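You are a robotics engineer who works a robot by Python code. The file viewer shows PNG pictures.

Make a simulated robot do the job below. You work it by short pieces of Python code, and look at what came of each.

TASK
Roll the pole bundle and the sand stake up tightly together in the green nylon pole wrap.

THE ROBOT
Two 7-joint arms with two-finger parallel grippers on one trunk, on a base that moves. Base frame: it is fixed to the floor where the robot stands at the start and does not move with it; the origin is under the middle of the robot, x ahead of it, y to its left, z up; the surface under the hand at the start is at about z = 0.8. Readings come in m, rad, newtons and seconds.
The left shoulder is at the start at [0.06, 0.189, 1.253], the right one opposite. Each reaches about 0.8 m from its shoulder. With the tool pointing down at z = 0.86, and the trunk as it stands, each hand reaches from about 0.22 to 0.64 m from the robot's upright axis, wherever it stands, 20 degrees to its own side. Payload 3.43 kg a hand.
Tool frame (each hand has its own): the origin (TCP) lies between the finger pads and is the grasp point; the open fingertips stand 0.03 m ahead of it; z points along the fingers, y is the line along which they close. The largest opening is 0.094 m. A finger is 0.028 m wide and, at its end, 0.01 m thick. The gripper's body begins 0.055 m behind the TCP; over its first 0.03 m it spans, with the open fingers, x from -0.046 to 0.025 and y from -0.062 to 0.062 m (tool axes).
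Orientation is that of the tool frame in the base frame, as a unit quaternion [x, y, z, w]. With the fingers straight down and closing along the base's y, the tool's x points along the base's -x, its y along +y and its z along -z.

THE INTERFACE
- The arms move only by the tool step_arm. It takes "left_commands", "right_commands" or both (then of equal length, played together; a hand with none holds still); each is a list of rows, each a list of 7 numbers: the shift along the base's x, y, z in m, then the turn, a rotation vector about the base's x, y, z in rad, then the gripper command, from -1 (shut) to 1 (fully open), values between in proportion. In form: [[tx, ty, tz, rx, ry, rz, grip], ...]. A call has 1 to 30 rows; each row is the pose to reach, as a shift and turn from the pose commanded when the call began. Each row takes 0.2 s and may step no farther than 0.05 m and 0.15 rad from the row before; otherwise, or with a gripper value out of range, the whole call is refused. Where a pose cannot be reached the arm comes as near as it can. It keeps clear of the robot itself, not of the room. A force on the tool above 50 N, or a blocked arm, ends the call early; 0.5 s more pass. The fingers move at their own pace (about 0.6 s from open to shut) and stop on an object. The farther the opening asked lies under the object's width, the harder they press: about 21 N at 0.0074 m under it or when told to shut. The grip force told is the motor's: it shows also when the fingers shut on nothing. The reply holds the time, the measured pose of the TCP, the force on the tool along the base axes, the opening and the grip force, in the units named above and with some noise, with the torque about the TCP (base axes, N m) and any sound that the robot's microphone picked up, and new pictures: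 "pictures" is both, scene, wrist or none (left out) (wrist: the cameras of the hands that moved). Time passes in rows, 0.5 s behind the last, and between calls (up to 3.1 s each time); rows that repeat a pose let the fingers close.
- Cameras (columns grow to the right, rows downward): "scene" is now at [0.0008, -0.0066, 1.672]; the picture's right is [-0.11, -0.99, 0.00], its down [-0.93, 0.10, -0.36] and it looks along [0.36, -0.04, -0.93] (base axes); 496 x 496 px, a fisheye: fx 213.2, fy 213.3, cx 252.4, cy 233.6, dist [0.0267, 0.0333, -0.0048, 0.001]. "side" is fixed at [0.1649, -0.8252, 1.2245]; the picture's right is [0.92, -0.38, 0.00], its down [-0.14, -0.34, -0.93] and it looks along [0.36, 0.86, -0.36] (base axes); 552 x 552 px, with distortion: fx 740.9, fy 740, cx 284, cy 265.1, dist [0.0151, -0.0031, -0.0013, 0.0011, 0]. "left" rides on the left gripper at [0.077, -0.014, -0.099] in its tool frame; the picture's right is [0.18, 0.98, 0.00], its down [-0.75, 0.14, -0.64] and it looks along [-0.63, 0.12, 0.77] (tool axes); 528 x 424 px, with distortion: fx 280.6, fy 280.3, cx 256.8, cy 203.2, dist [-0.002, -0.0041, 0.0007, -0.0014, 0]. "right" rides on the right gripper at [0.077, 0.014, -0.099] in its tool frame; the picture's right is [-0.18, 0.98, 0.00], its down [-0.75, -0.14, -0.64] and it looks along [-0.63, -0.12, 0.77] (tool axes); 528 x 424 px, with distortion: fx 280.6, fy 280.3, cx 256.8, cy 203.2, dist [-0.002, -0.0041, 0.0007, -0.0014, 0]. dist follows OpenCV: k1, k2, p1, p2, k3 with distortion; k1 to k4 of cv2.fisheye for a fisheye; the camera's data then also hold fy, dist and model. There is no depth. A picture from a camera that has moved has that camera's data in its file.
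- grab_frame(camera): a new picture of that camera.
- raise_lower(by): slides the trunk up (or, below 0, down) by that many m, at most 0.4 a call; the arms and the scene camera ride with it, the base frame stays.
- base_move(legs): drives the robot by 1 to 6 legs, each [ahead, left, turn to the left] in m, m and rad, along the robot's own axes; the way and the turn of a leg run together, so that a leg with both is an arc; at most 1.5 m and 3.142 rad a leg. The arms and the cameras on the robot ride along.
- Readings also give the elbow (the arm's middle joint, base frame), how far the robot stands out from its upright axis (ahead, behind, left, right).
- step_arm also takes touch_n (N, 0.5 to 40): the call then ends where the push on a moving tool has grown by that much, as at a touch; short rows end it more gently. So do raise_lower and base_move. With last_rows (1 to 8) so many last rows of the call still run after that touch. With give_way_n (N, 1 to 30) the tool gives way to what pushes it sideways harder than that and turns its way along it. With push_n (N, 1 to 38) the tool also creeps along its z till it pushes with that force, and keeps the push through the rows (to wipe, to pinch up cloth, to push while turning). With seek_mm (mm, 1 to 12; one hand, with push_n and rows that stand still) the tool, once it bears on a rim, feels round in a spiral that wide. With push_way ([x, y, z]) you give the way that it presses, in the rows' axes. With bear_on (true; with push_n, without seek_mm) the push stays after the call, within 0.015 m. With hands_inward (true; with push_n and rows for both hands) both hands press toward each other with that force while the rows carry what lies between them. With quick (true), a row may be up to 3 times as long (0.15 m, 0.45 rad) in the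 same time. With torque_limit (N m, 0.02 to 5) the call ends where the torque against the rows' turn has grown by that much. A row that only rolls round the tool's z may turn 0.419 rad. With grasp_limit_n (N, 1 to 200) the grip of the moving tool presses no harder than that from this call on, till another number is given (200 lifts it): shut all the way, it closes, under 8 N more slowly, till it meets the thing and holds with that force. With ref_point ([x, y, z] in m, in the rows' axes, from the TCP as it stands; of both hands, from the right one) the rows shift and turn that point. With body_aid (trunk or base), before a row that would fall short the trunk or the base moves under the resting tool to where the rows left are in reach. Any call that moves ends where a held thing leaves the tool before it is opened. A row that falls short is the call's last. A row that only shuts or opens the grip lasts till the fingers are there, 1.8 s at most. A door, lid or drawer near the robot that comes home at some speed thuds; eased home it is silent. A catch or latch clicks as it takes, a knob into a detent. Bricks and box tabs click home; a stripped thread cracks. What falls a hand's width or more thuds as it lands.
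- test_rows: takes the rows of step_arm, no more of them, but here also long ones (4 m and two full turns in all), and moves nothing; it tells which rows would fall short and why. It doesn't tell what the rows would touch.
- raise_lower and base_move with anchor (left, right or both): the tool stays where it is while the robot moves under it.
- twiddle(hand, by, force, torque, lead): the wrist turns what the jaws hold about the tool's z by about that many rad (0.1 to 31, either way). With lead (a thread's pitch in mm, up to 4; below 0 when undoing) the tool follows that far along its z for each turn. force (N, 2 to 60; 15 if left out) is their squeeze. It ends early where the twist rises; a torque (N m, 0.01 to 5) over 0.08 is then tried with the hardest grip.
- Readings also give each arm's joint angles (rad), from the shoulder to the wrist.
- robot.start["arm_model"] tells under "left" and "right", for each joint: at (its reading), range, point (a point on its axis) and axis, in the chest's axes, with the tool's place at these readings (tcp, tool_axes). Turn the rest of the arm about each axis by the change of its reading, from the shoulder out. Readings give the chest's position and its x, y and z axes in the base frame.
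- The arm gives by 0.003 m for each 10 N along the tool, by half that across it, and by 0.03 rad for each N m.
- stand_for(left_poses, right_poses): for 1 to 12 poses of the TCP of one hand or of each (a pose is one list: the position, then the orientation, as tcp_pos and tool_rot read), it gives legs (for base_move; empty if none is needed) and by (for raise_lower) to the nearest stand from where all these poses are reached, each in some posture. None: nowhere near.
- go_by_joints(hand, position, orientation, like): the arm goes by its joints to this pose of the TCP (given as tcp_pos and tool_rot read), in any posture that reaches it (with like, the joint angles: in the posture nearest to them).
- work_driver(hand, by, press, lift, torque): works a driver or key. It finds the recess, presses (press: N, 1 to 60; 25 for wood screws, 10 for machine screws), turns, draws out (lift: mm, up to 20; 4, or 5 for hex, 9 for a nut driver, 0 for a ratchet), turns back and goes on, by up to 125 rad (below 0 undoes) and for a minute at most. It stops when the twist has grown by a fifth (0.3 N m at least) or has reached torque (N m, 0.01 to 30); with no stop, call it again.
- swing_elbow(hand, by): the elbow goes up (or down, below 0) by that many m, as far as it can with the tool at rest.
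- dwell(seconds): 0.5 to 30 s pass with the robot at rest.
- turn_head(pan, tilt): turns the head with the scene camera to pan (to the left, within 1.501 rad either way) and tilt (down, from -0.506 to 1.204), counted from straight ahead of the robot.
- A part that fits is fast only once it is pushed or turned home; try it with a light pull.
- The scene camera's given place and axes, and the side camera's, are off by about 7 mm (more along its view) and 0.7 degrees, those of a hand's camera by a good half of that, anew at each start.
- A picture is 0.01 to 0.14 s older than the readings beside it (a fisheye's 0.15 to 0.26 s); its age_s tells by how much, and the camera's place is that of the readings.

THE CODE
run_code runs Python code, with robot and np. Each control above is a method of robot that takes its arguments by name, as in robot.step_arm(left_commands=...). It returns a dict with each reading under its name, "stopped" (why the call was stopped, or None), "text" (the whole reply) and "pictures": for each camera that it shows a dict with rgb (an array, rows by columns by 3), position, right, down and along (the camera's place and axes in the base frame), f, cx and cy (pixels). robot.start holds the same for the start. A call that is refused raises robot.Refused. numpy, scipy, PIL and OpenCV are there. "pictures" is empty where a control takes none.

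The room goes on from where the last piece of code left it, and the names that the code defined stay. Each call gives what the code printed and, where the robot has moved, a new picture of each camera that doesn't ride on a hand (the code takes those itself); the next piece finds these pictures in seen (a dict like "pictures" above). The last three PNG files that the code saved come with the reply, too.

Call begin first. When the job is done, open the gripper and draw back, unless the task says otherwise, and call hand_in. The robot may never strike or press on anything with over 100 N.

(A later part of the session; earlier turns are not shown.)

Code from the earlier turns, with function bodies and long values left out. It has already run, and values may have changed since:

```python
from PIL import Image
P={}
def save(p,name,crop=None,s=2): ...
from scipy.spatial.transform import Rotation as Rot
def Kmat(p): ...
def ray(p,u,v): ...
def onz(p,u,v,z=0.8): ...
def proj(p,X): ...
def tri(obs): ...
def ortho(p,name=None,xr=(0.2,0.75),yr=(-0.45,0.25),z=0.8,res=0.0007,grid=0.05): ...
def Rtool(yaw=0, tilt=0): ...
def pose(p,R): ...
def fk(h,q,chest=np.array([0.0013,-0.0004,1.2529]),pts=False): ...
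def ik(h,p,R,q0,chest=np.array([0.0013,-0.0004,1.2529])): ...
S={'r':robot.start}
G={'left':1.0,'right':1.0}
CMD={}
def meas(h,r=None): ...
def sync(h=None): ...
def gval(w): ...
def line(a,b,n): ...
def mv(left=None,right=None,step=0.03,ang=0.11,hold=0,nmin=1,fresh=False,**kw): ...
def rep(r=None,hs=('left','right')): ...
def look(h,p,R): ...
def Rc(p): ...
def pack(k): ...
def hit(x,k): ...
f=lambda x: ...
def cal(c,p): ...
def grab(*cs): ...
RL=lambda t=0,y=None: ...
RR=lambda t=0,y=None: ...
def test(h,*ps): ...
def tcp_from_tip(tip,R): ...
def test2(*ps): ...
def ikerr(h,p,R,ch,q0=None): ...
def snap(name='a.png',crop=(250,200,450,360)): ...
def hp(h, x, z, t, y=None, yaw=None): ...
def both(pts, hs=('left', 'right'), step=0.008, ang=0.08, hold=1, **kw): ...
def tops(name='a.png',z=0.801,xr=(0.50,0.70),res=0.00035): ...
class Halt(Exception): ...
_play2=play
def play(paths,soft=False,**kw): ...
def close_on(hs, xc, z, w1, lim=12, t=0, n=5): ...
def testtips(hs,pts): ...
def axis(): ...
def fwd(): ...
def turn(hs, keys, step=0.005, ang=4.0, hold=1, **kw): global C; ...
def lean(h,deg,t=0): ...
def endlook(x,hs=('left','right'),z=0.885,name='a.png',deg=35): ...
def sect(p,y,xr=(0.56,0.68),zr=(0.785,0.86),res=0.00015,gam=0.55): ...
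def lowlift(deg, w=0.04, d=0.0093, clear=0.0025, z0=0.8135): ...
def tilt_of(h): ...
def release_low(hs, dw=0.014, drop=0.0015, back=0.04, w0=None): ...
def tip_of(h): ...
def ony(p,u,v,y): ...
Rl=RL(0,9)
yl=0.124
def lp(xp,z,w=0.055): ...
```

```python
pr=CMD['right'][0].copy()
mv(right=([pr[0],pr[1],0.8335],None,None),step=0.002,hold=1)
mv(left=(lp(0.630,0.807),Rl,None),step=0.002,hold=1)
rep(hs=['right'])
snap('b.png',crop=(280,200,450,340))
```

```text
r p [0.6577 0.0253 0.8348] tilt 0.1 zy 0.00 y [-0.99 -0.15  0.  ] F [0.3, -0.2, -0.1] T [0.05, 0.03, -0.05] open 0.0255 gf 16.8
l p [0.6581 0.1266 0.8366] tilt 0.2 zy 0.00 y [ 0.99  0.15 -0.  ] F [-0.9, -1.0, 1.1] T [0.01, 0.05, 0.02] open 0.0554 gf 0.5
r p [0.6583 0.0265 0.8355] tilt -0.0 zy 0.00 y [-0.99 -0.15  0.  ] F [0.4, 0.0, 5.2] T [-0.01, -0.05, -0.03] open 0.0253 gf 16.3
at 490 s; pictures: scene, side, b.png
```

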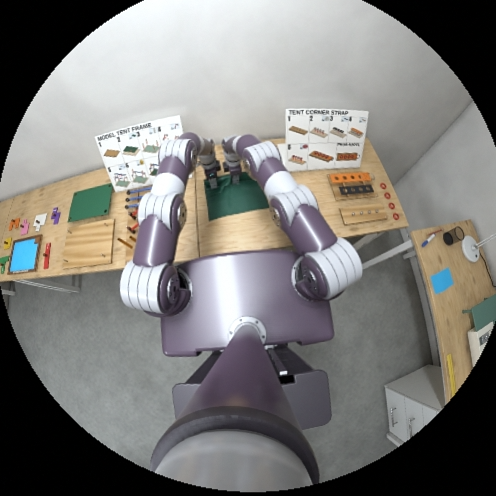

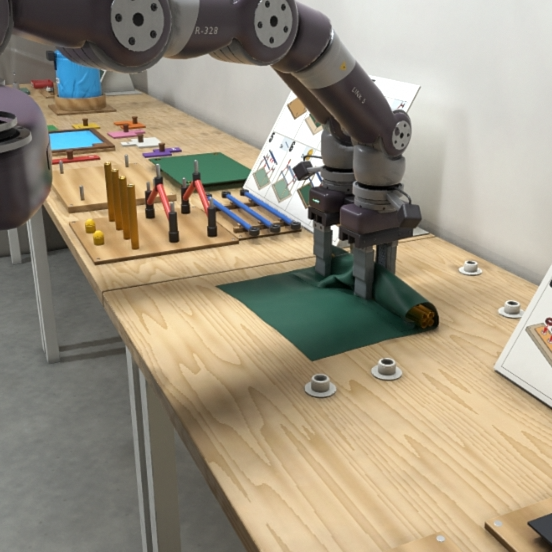

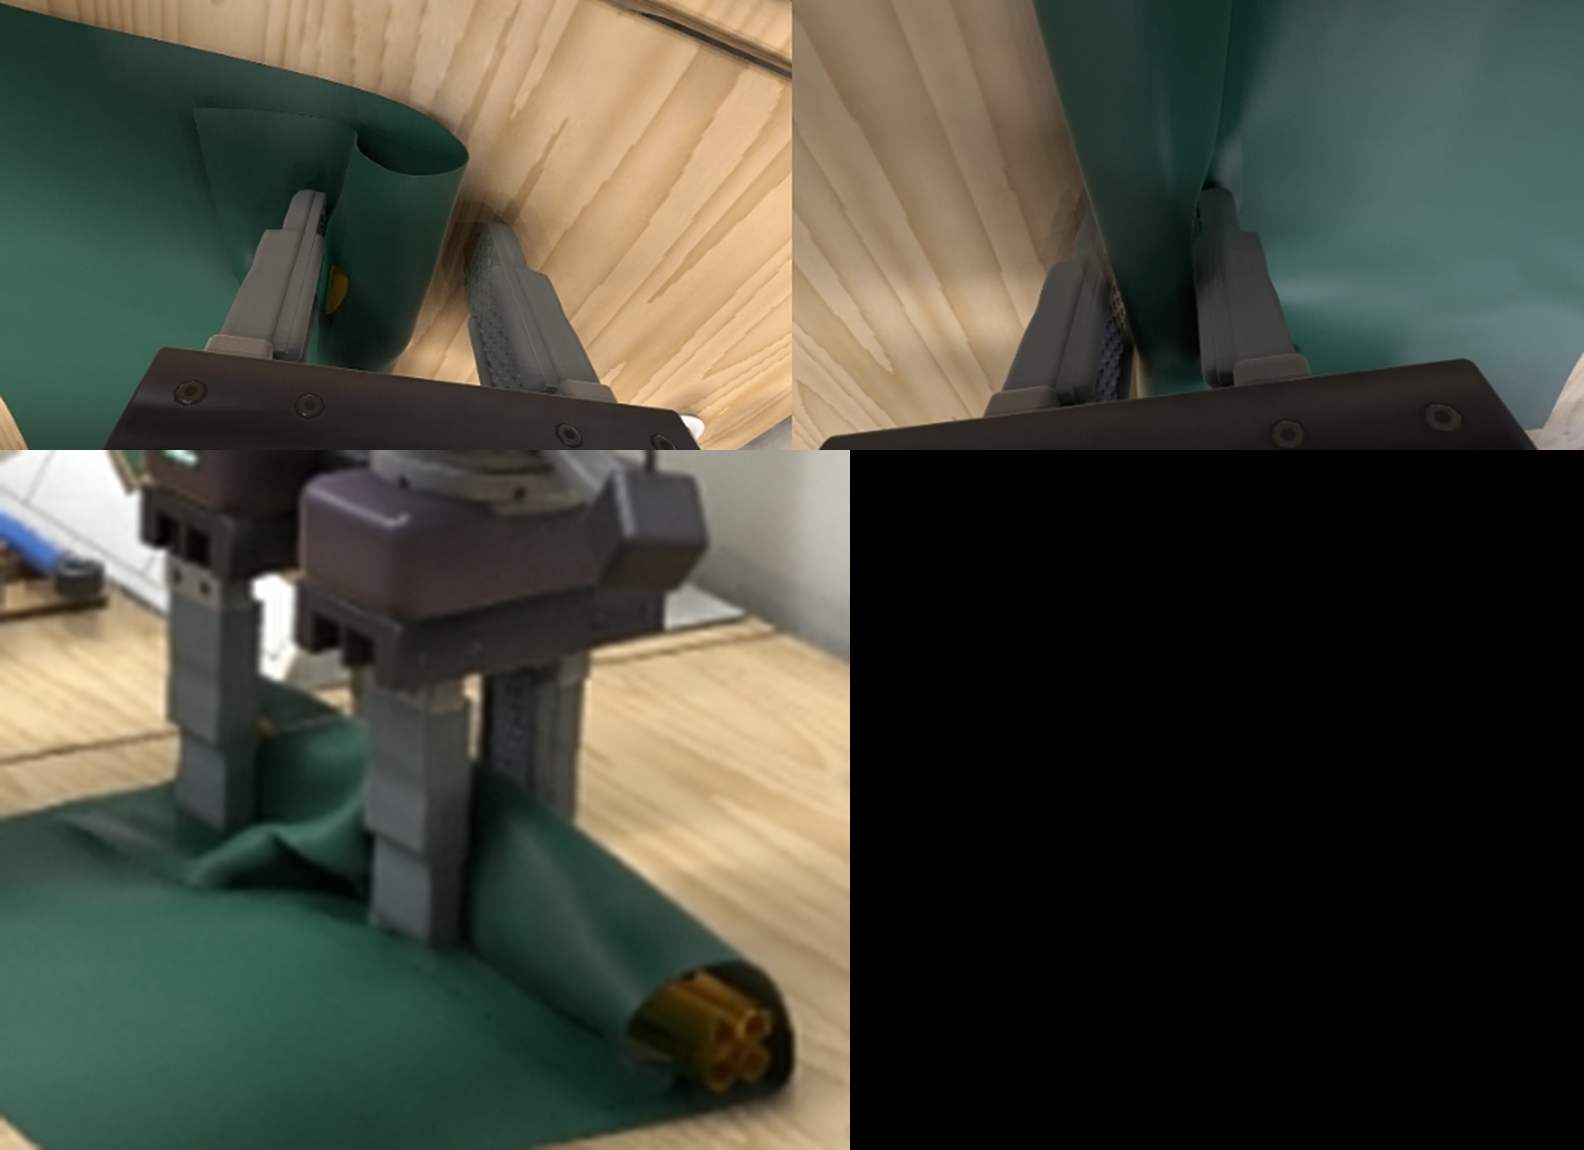

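```python
print(onz(P['side'],427,319,0.8135))
mv(right=(CMD['right'][0]+[0,0,0.001],None,gval(0.05)),nmin=4,hold=2)
mv(left=(CMD['left'][0]+[-0.004,0,0.002],None,gval(0.066)),nmin=2,hold=1,verbose=False)
mv(left=(CMD['left'][0]+[-0.004,0,0.06],None,None),right=(CMD['right'][0]+[0,0,0.06],None,None),step=0.008)
mv(left=([0.625,0.15,0.95],RL(0,5),1),right=([0.635,-0.09,0.95],RR(0,5),1),hold=2,step=0.02)
snap('b.png',crop=(280,200,450,340));tops(z=0.82,xr=(0.56,0.72),res=0.0003)
```

```text
[ 0.6756 -0.0905  0.8135]
r p [0.6581 0.0257 0.8344] tilt 0.2 zy 0.00 y [-0.99 -0.15  0.  ] F [0.7, -0.6, 0.7] T [-0.02, -0.01, 0.0] open 0.0505 gf 0.1
l p [0.6507 0.1293 0.8987] tilt 0.2 zy 0.00 y [ 0.99  0.15 -0.  ] F [-1.0, 0.0, 0.0] T [-0.01, 0.01, -0.02] open 0.0663 gf 0.2
r p [0.657  0.0242 0.8938] tilt 0.2 zy 0.00 y [-0.99 -0.15  0.  ] F [-0.1, 0.4, 0.1] T [-0.01, -0.02, -0.01] open 0.0505 gf 0.1
l p [0.6275 0.1518 0.9491] tilt -0.1 zy -0.00 y [1.   0.09 0.  ] F [0.8, -0.2, -0.4] T [-0.01, 0.0, 0.01] open 0.0941 gf 0.1
r p [ 0.6356 -0.0907  0.9505] tilt 0.1 zy 0.00 y [-1.   -0.09  0.  ] F [-0.3, -0.4, -0.4] T [-0.04, 0.0, 0.0] open 0.0941 gf 0.1
at 502 s; pictures: scene, side, b.png, a.png
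```

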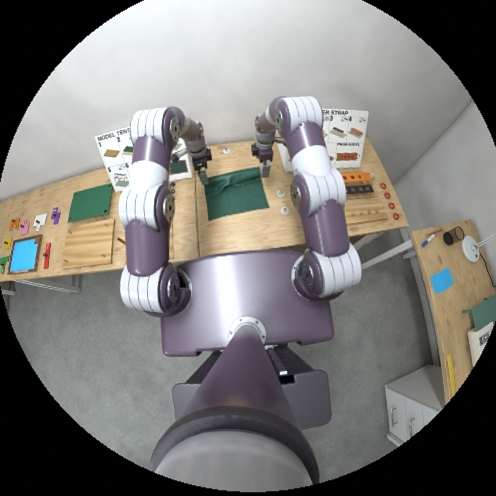

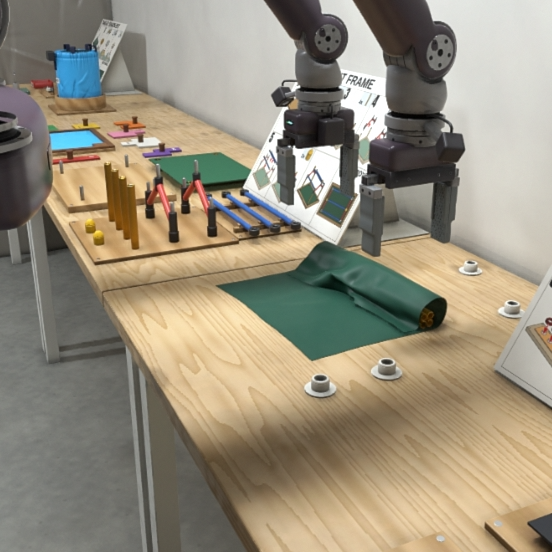

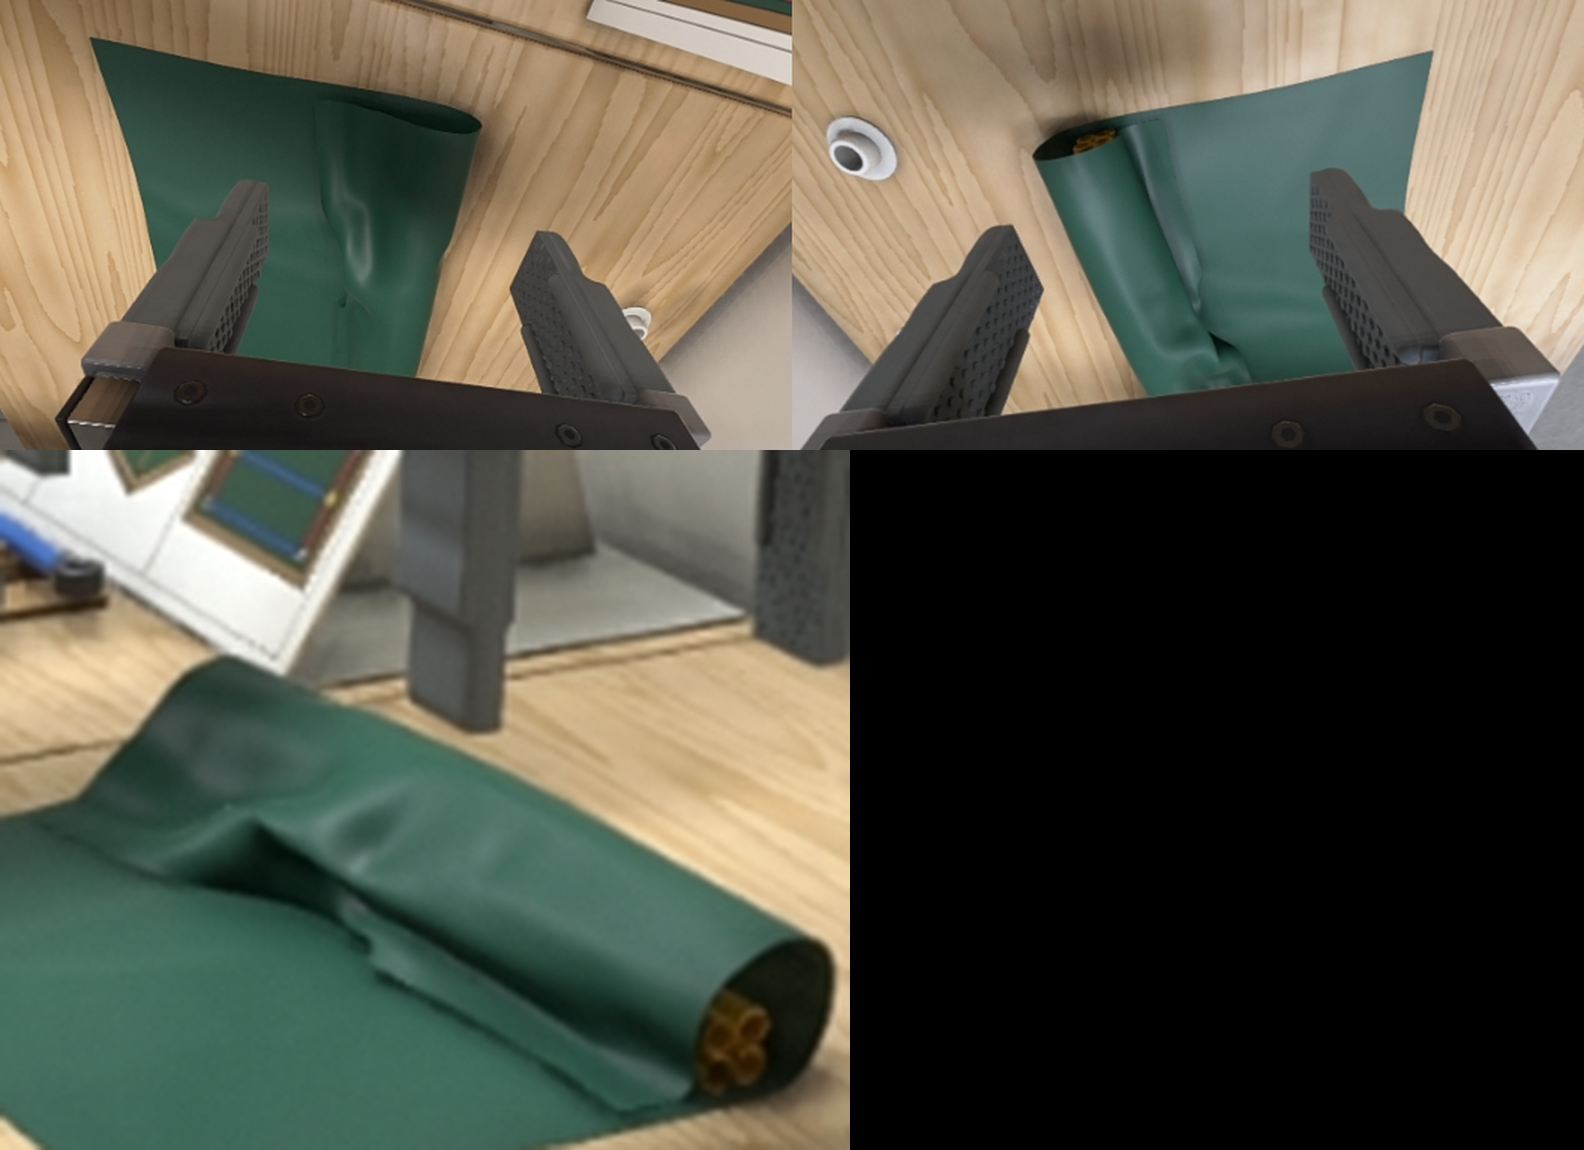

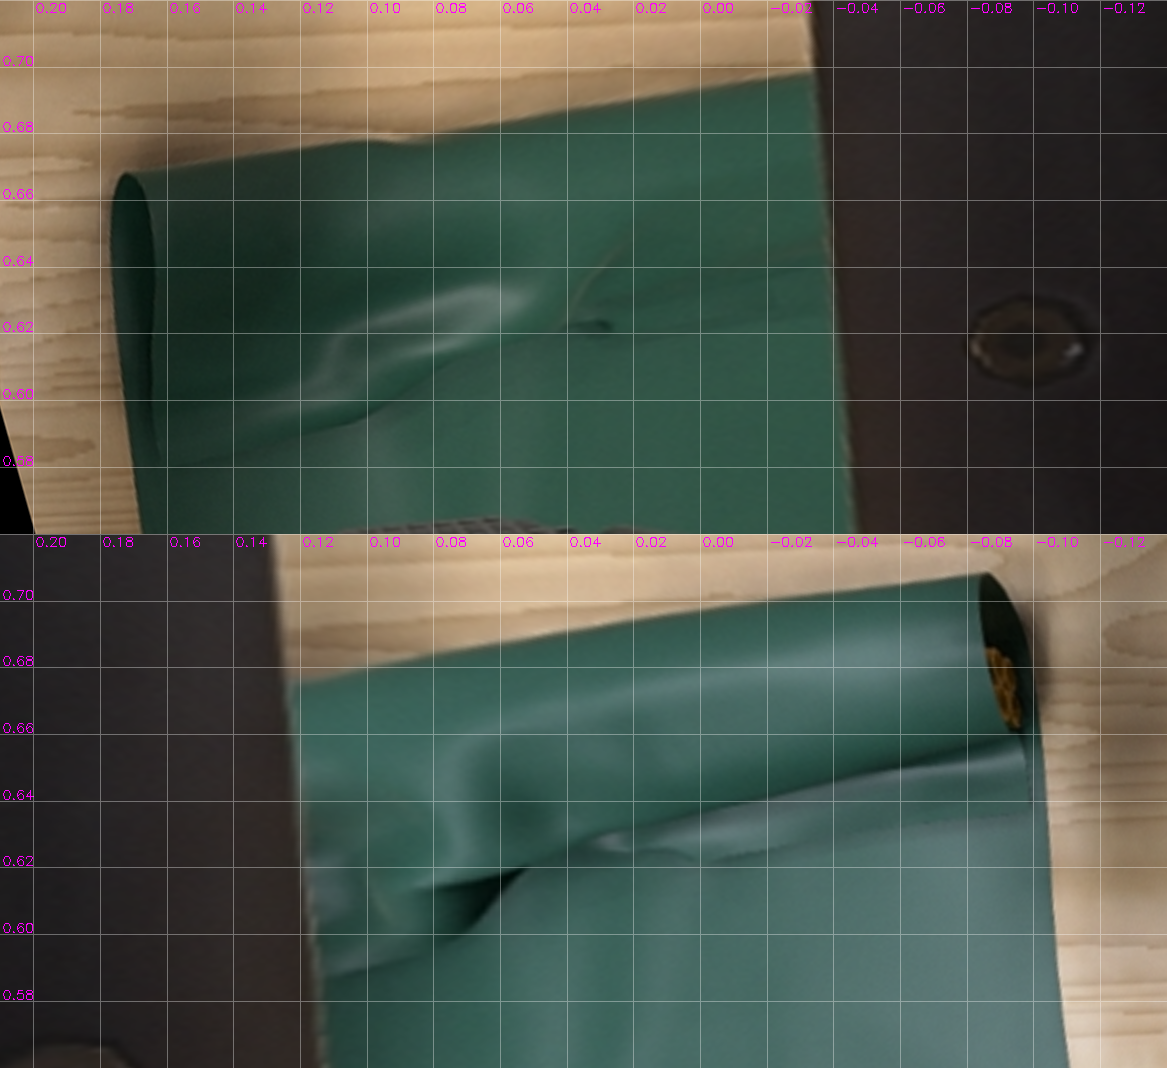

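```python
YAW=2.3
mv(left=([0.615,0.205,0.95],lean('left',35),1),right=([0.615,-0.125,0.95],Rot.from_rotvec([0,0,-0.2])*lean('right',35),1),ang=0.06,step=0.02,verbose=False)
mv(left=([0.615,0.205,0.88],None,1),right=([0.625,-0.125,0.885],None,1),step=0.015,hold=2,verbose=False)
grab('left','right')
Image.fromarray(np.hstack([P[h]['rgb'][20:260,130:400] for h in('left','right')])).resize((1620,720),Image.LANCZOS).save('b.png')
kw=dict(zr=(0.785,0.87))
Image.fromarray(np.vstack([np.hstack([sect(P['left'],0.135,xr=(0.57,0.69),**kw),sect(P['right'],-0.088,xr=(0.61,0.73),**kw)]),np.hstack([sect(P['left'],0.17,xr=(0.57,0.69),**kw),sect(P['right'],-0.096,xr=(0.61,0.73),**kw)])])).save('a.png')
```

```text
at 507 s; pictures: scene, side, b.png, a.png
```

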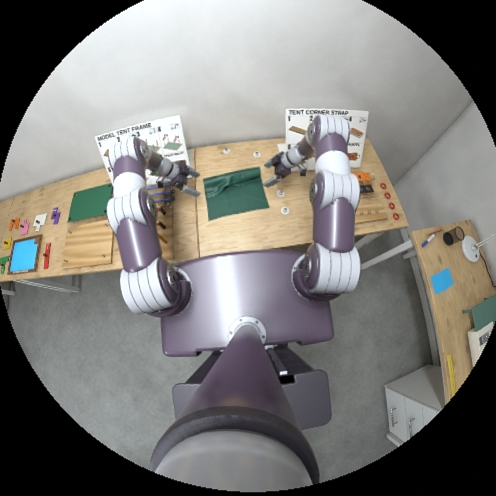

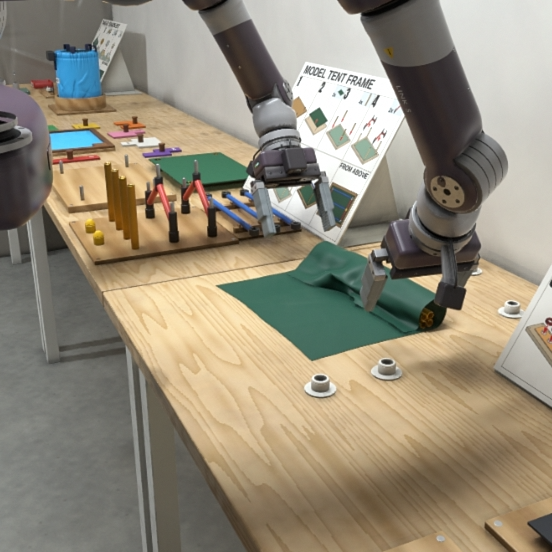

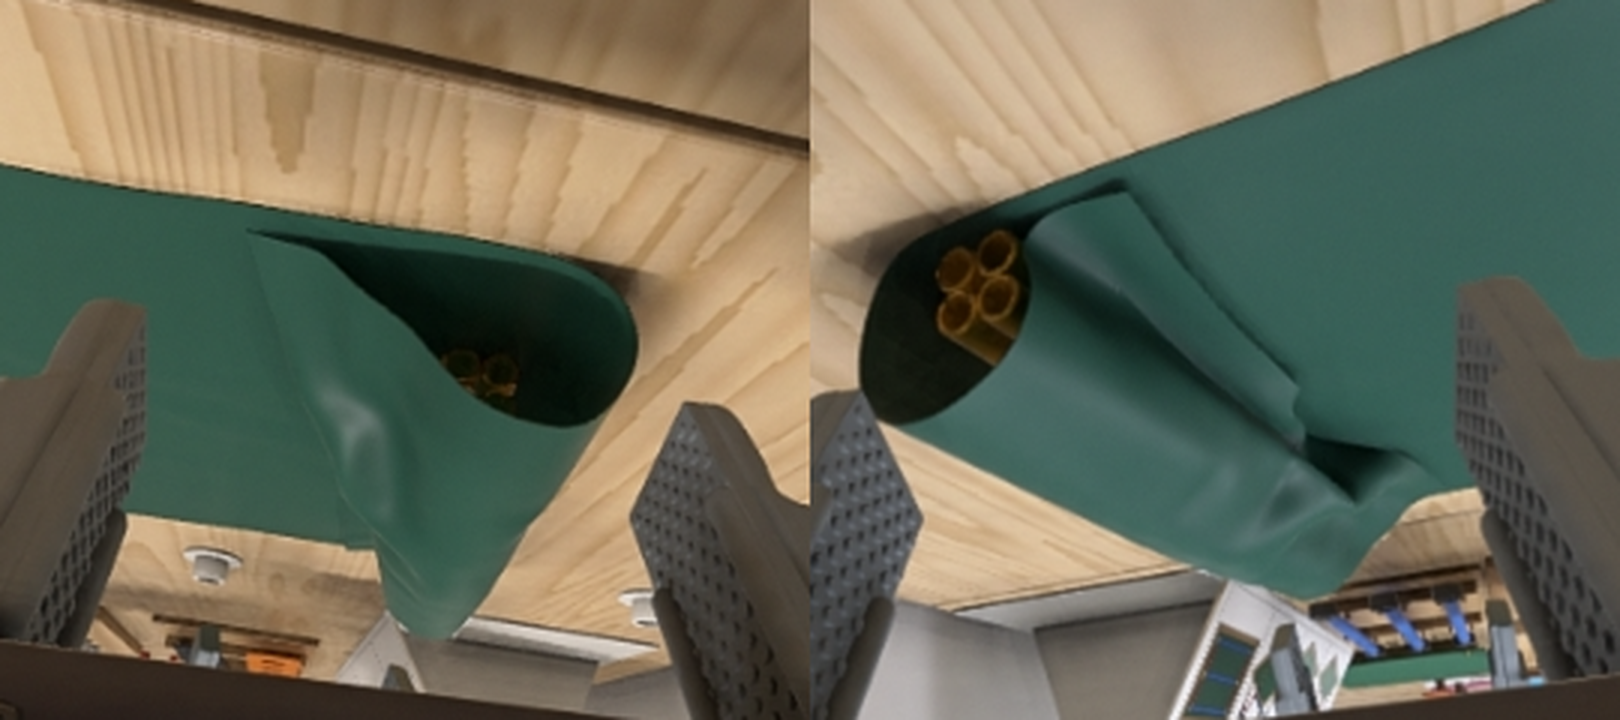

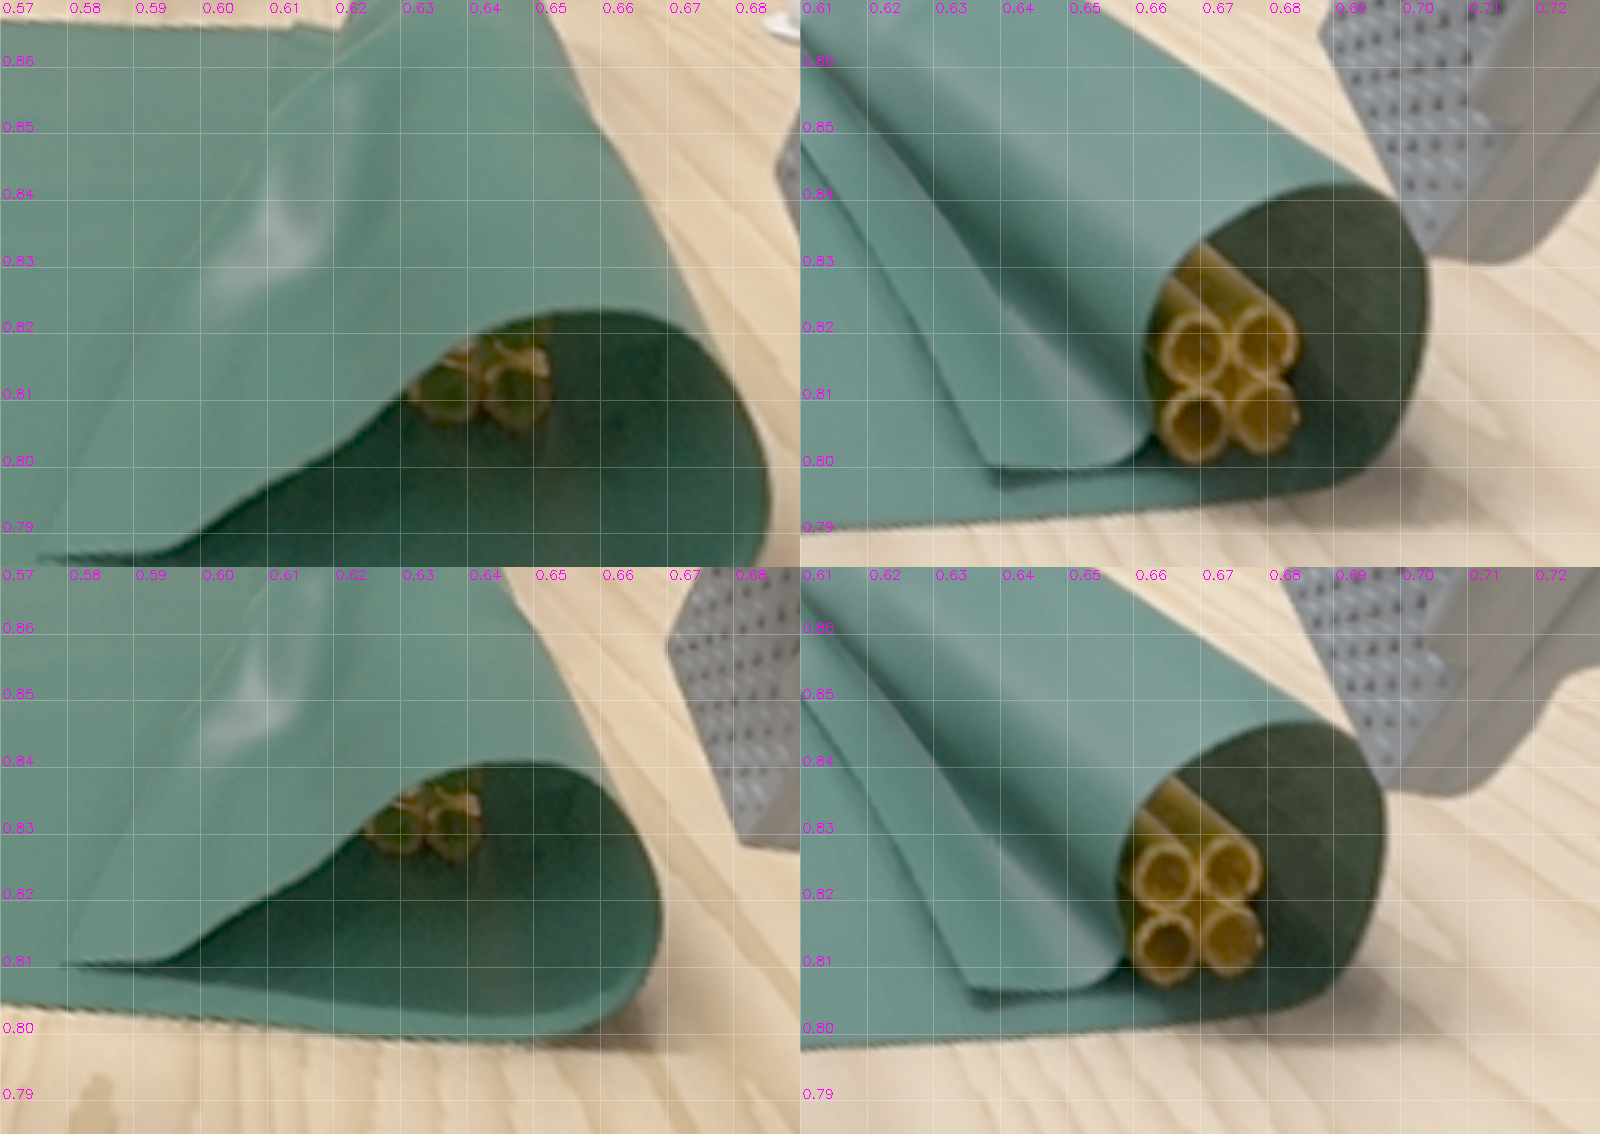

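```python
import inspect
grab('scene','side','left','right')
from PIL import Image
for c in ['side','left','right']:
    Image.fromarray(P[c]['rgb']).resize((P[c]['rgb'].shape[1]*2,P[c]['rgb'].shape[0]*2),Image.LANCZOS).save(f'{c}_now.png')
```

```text
at 507 s; pictures: side_now.png, left_now.png, right_now.png
```

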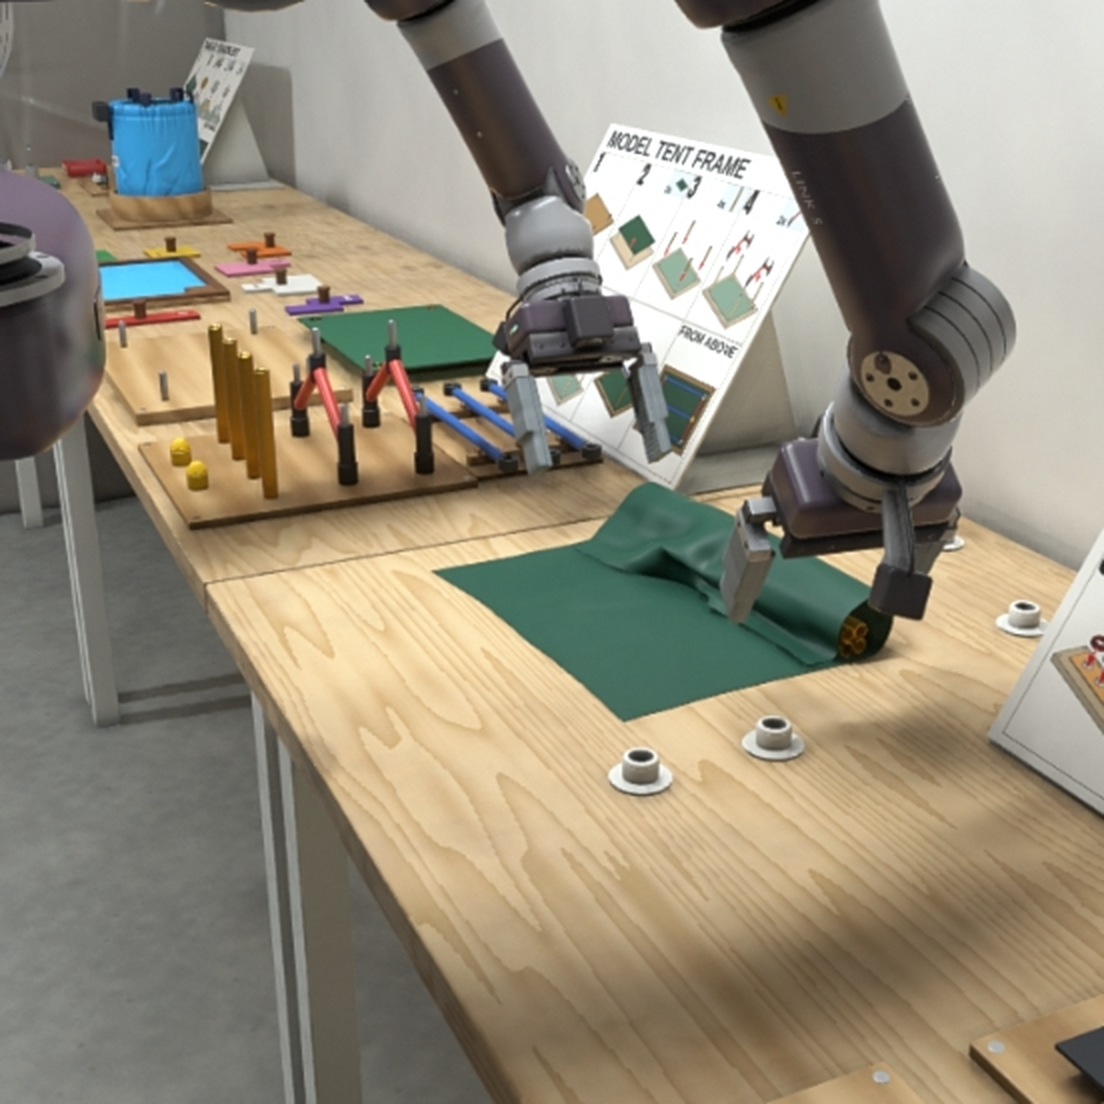

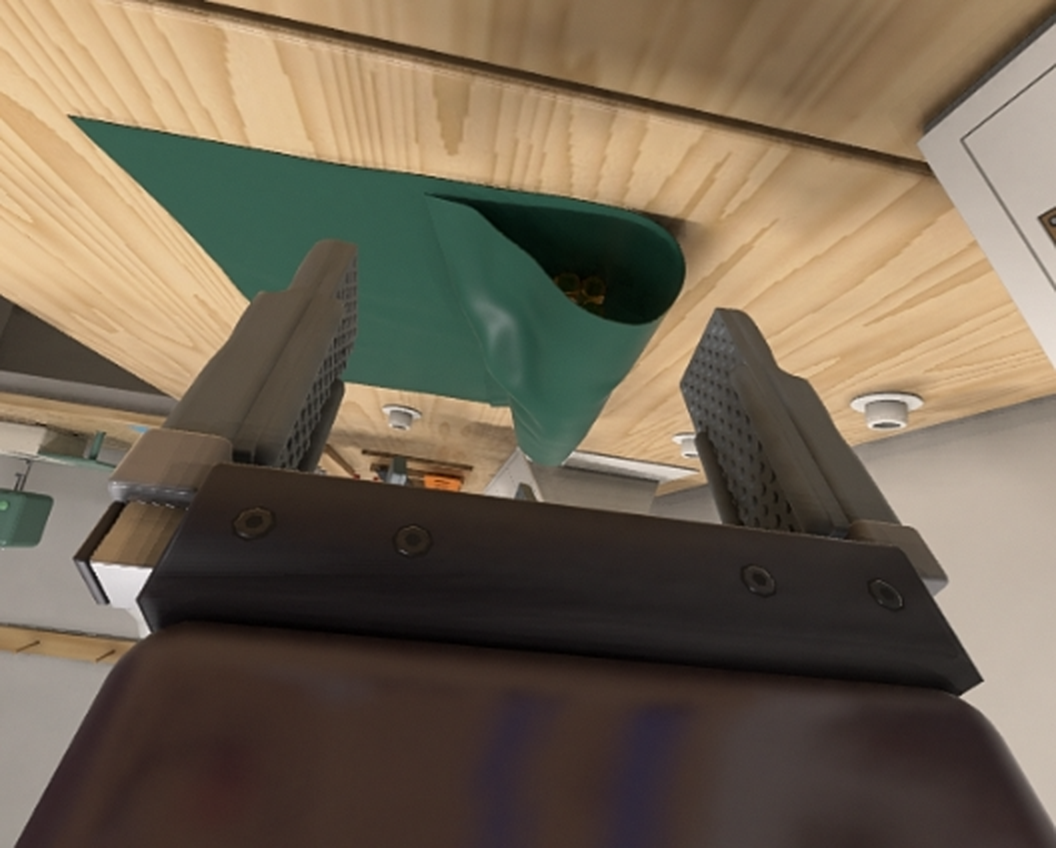

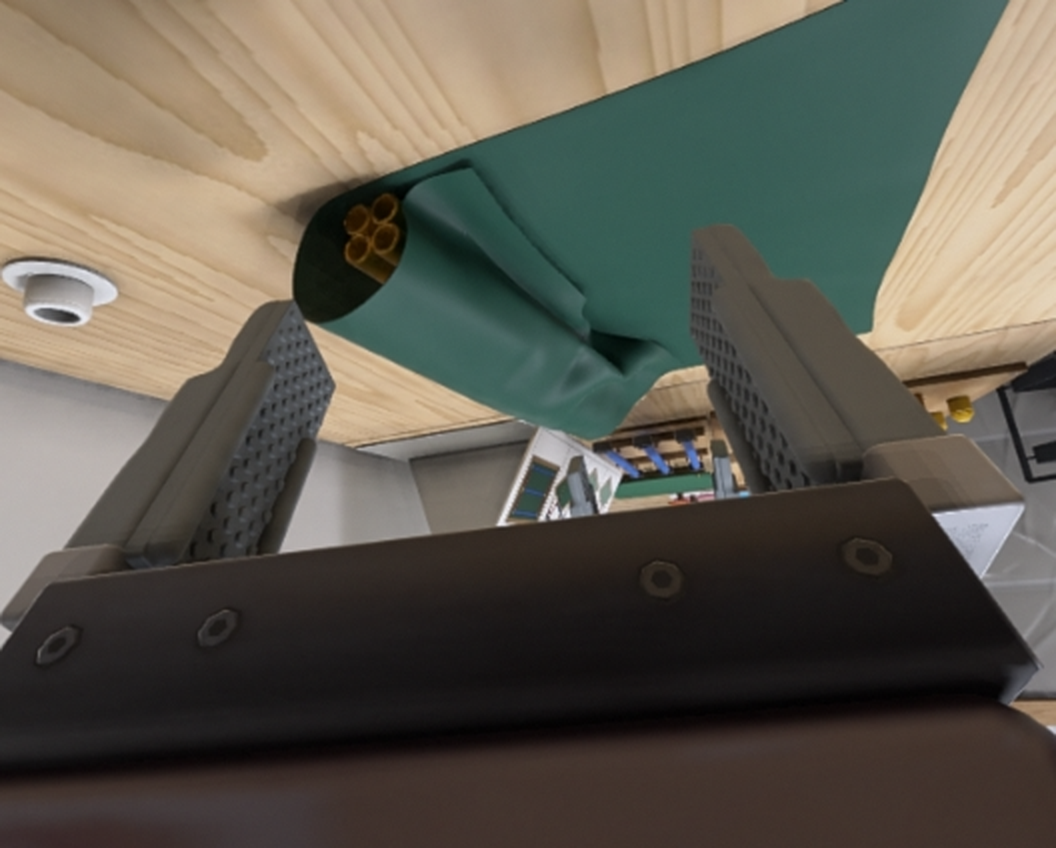

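```python
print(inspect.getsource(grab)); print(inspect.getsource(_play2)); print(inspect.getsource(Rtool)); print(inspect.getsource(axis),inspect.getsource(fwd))
YAW=7.0
mv(left=([0.56,0.17,0.96],lean('left',30),1),right=([0.57,-0.10,0.96],lean('right',30),1),step=0.015,ang=0.05)
mv(left=([0.50,0.13,0.96],RL(),gval(0.02)),right=([0.525,-0.06,0.96],RR(),gval(0.02)),step=0.015,ang=0.06,hold=2)
def Rpush(leandeg,yawdeg=0):
    # right hand, closing in the y-z plane, camera toward the robot, fingers pointing +y
    return Rot.from_rotvec([0,0,np.radians(yawdeg)])*Rot.from_rotvec([np.radians(leandeg),0,0])*Rtool(0,0)
print(Rtool(0,0).as_matrix().round(2))
for x in (0.60,0.55):
  for ld,yw in ((68,0),(60,0),(50,0),(68,-20),(60,-20)):
    R=Rpush(ld,yw); yv=R.apply([0,1,0]); low=-yv if yv[2]>0 else yv
    tcp=np.array([x,-0.09,0.81])-low*0.052-R.apply([0,0,0.03])
    print(x,ld,yw,tcp.round(3),end=' '); test('right',(tcp+[0,-0.02,0.08],R),(tcp,R))
grab('left','right'); tops('a.png',xr=(0.42,0.72))
```

```text
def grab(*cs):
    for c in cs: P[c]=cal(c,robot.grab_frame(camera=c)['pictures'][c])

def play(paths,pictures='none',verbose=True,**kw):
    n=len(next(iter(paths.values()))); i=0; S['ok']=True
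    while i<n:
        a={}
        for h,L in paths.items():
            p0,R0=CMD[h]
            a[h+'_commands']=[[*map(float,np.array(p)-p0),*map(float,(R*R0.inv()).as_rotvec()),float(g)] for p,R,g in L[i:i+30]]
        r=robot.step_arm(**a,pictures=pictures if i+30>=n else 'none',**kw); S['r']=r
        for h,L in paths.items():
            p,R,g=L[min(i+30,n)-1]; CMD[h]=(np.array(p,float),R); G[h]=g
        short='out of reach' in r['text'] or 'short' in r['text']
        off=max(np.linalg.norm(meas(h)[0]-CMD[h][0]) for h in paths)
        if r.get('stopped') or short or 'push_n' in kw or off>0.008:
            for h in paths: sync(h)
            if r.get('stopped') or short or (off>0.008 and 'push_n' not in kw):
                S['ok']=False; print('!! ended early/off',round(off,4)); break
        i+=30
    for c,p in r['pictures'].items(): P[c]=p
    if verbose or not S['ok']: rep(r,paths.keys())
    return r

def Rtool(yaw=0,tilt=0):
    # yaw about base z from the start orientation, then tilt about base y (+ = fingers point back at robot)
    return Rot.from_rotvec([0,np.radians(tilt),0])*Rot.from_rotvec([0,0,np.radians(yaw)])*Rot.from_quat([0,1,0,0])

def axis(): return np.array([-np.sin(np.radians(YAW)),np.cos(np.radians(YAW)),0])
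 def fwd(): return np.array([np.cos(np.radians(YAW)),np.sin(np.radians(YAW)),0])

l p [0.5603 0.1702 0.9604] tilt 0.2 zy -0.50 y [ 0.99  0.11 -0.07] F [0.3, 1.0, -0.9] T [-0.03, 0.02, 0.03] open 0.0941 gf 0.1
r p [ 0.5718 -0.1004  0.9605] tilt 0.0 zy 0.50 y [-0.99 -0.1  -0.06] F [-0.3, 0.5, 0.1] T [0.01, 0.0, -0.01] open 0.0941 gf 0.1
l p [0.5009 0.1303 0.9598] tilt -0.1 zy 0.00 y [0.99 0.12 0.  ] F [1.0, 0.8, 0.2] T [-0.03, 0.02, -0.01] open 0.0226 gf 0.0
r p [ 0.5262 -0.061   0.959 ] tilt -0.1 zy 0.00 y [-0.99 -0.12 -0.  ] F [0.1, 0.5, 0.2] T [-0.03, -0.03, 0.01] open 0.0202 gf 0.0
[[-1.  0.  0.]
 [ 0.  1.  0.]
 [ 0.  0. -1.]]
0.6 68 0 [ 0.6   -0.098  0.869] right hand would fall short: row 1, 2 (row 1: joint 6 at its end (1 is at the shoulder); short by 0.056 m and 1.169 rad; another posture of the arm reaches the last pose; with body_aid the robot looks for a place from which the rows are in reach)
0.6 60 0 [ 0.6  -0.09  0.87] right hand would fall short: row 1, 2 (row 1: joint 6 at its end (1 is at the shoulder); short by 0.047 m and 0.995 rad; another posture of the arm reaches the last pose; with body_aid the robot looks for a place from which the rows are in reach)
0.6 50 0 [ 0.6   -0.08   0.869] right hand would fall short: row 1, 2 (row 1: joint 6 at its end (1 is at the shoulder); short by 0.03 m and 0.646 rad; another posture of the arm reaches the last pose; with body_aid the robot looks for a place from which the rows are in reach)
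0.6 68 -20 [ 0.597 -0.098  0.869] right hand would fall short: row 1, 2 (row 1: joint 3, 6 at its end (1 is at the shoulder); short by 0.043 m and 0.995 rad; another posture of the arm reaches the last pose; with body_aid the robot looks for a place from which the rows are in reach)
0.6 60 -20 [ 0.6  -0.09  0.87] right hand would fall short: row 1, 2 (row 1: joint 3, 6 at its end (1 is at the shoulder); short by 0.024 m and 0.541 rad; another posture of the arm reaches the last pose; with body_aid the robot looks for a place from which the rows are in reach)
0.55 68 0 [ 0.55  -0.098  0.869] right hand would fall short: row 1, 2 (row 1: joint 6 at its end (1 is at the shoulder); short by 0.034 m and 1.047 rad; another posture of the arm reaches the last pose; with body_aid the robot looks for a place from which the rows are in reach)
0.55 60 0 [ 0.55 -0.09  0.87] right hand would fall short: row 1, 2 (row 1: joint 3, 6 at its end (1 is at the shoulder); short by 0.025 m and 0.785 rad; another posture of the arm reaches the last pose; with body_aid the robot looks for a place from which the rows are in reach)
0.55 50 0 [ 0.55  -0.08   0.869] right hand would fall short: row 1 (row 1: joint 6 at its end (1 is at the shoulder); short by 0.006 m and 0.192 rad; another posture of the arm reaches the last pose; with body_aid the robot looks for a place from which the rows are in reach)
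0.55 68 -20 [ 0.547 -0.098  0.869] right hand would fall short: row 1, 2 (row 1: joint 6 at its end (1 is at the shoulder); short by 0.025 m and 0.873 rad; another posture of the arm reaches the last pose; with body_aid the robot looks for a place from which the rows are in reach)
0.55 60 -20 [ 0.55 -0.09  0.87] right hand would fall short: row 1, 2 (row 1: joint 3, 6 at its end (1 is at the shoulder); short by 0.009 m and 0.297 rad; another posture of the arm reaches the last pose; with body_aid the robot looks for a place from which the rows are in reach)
at 511 s; pictures: scene, side, a.png
```

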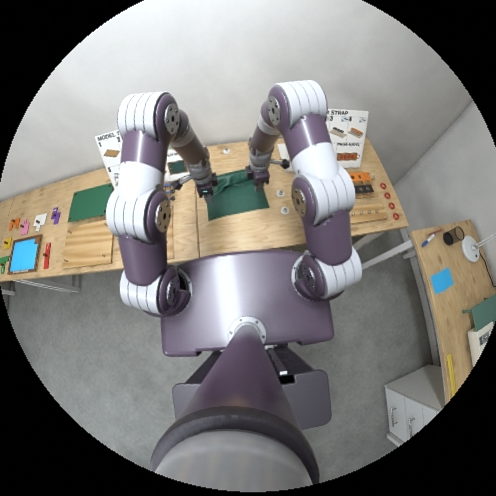

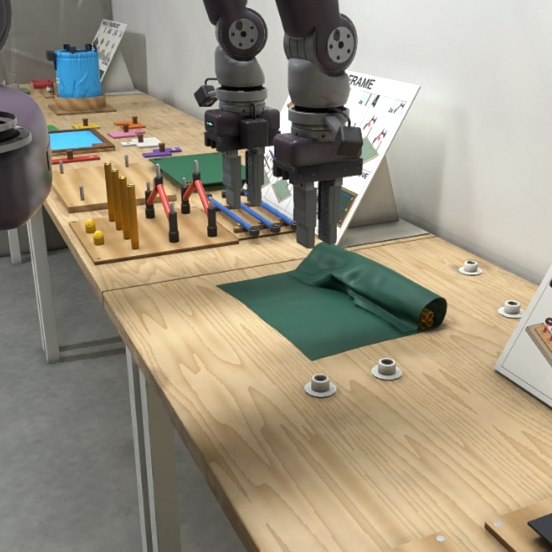

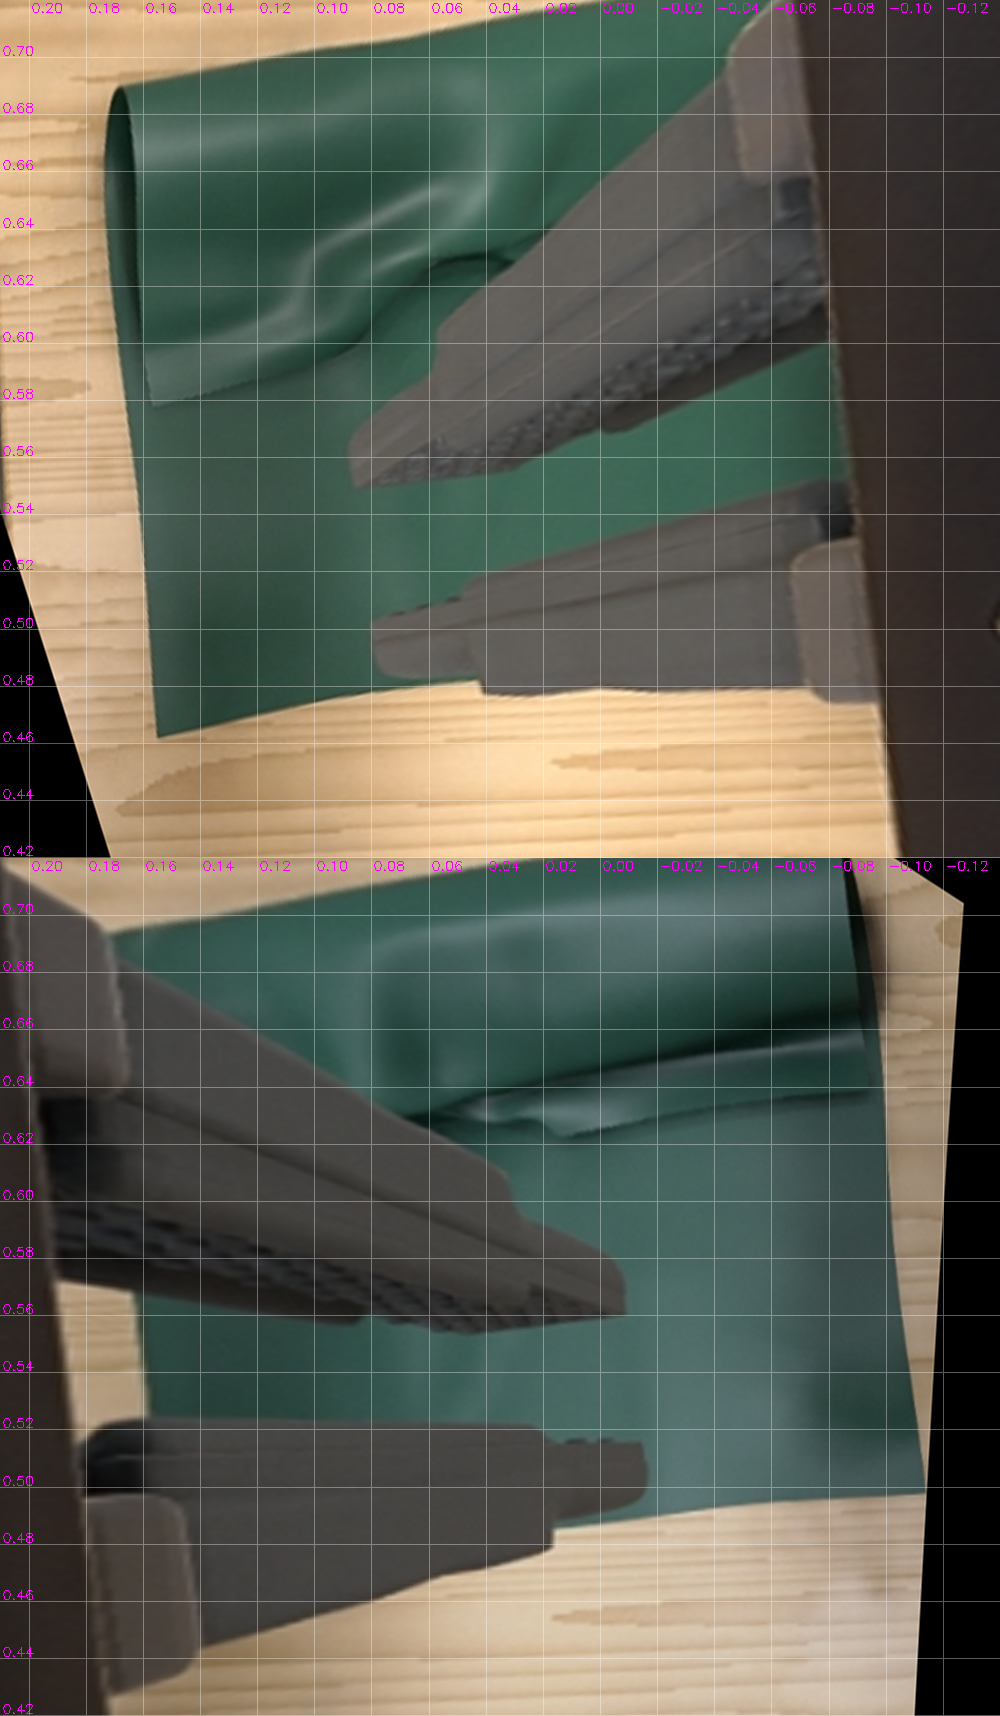

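```python
mv(left=([0.50,0.125,0.84],RL(),None),right=([0.526,-0.065,0.84],RR(),None),step=0.015,hold=2,verbose=False)
for h in ('left','right'):
    p=CMD[h][0].copy(); p[2]=0.827
    mv(**{h:(p,None,None)},step=0.0015,touch_n=2.0); sync(h)
mid=(CMD['left'][0]+CMD['right'][0])/2
paths={h:[] for h in ('left','right')}
for k in range(1,29):
    f=max(0,(k-2))/26; Q=Rot.from_rotvec([0,0,np.radians(-7.5)*f]); sh=np.array([-0.08,0.006,0])*f
    for h in paths:
        p=mid+sh+Q.apply(CMD[h][0]-mid); paths[h].append((p,Q*CMD[h][1],G[h]))
play(paths,push_n=3.0)
YAW=0.0
mv(left=(CMD['left'][0]+[0,0,0.03],None,None),right=(CMD['right'][0]+[0,0,0.03],None,None),step=0.008,verbose=False)
mv(left=([0.52,0.13,0.96],RL(),1),right=([0.52,-0.07,0.96],RR(),1),step=0.015,hold=2)
grab('left','right'); tops('a.png',xr=(0.37,0.67))
```

```text
!! ended early/off 0.0048
l p [0.4997 0.1255 0.8318] tilt -0.2 zy 0.00 y [0.99 0.12 0.  ] F [0.2, 0.0, -0.3] T [-0.02, 0.04, -0.01] open 0.0202 gf 0.1
  t 515.6 ["stopped in row 8 (left hand): the force on the tool changed by as much as was asked; the commanded pose now lies on the row's line, as far along as the tool got"]
!! ended early/off 0.0034
r p [ 0.5271 -0.0651  0.8302] tilt 0.0 zy 0.01 y [-0.99 -0.12 -0.  ] F [-0.1, -0.4, 0.3] T [0.0, 0.02, -0.02] open 0.0203 gf 0.1
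  t 517.7 ["stopped in row 8 (right hand): the force on the tool changed by as much as was asked; the commanded pose now lies on the row's line, as far along as the tool got"]
l p [0.4321 0.1321 0.832 ] tilt -0.2 zy -0.00 y [ 1.   -0.01  0.  ] F [0.7, -0.1, 2.6] T [0.06, 0.04, 0.0] open 0.0201 gf 0.1
r p [ 0.4349 -0.06    0.8313] tilt -0.1 zy 0.00 y [-1.    0.01 -0.  ] F [1.1, 0.3, 4.5] T [-0.04, 0.04, 0.01] open 0.0201 gf 0.1
l p [0.52   0.1309 0.9586] tilt 0.2 zy 0.00 y [ 1.  0. -0.] F [0.7, 0.0, 0.1] T [0.01, -0.04, -0.04] open 0.0935 gf 0.1
r p [ 0.5193 -0.0697  0.958 ] tilt -0.0 zy 0.00 y [-1.  0.  0.] F [-0.7, 0.3, -0.7] T [-0.02, -0.01, 0.03] open 0.094 gf 0.0
at 528 s; pictures: scene, side, a.png
```

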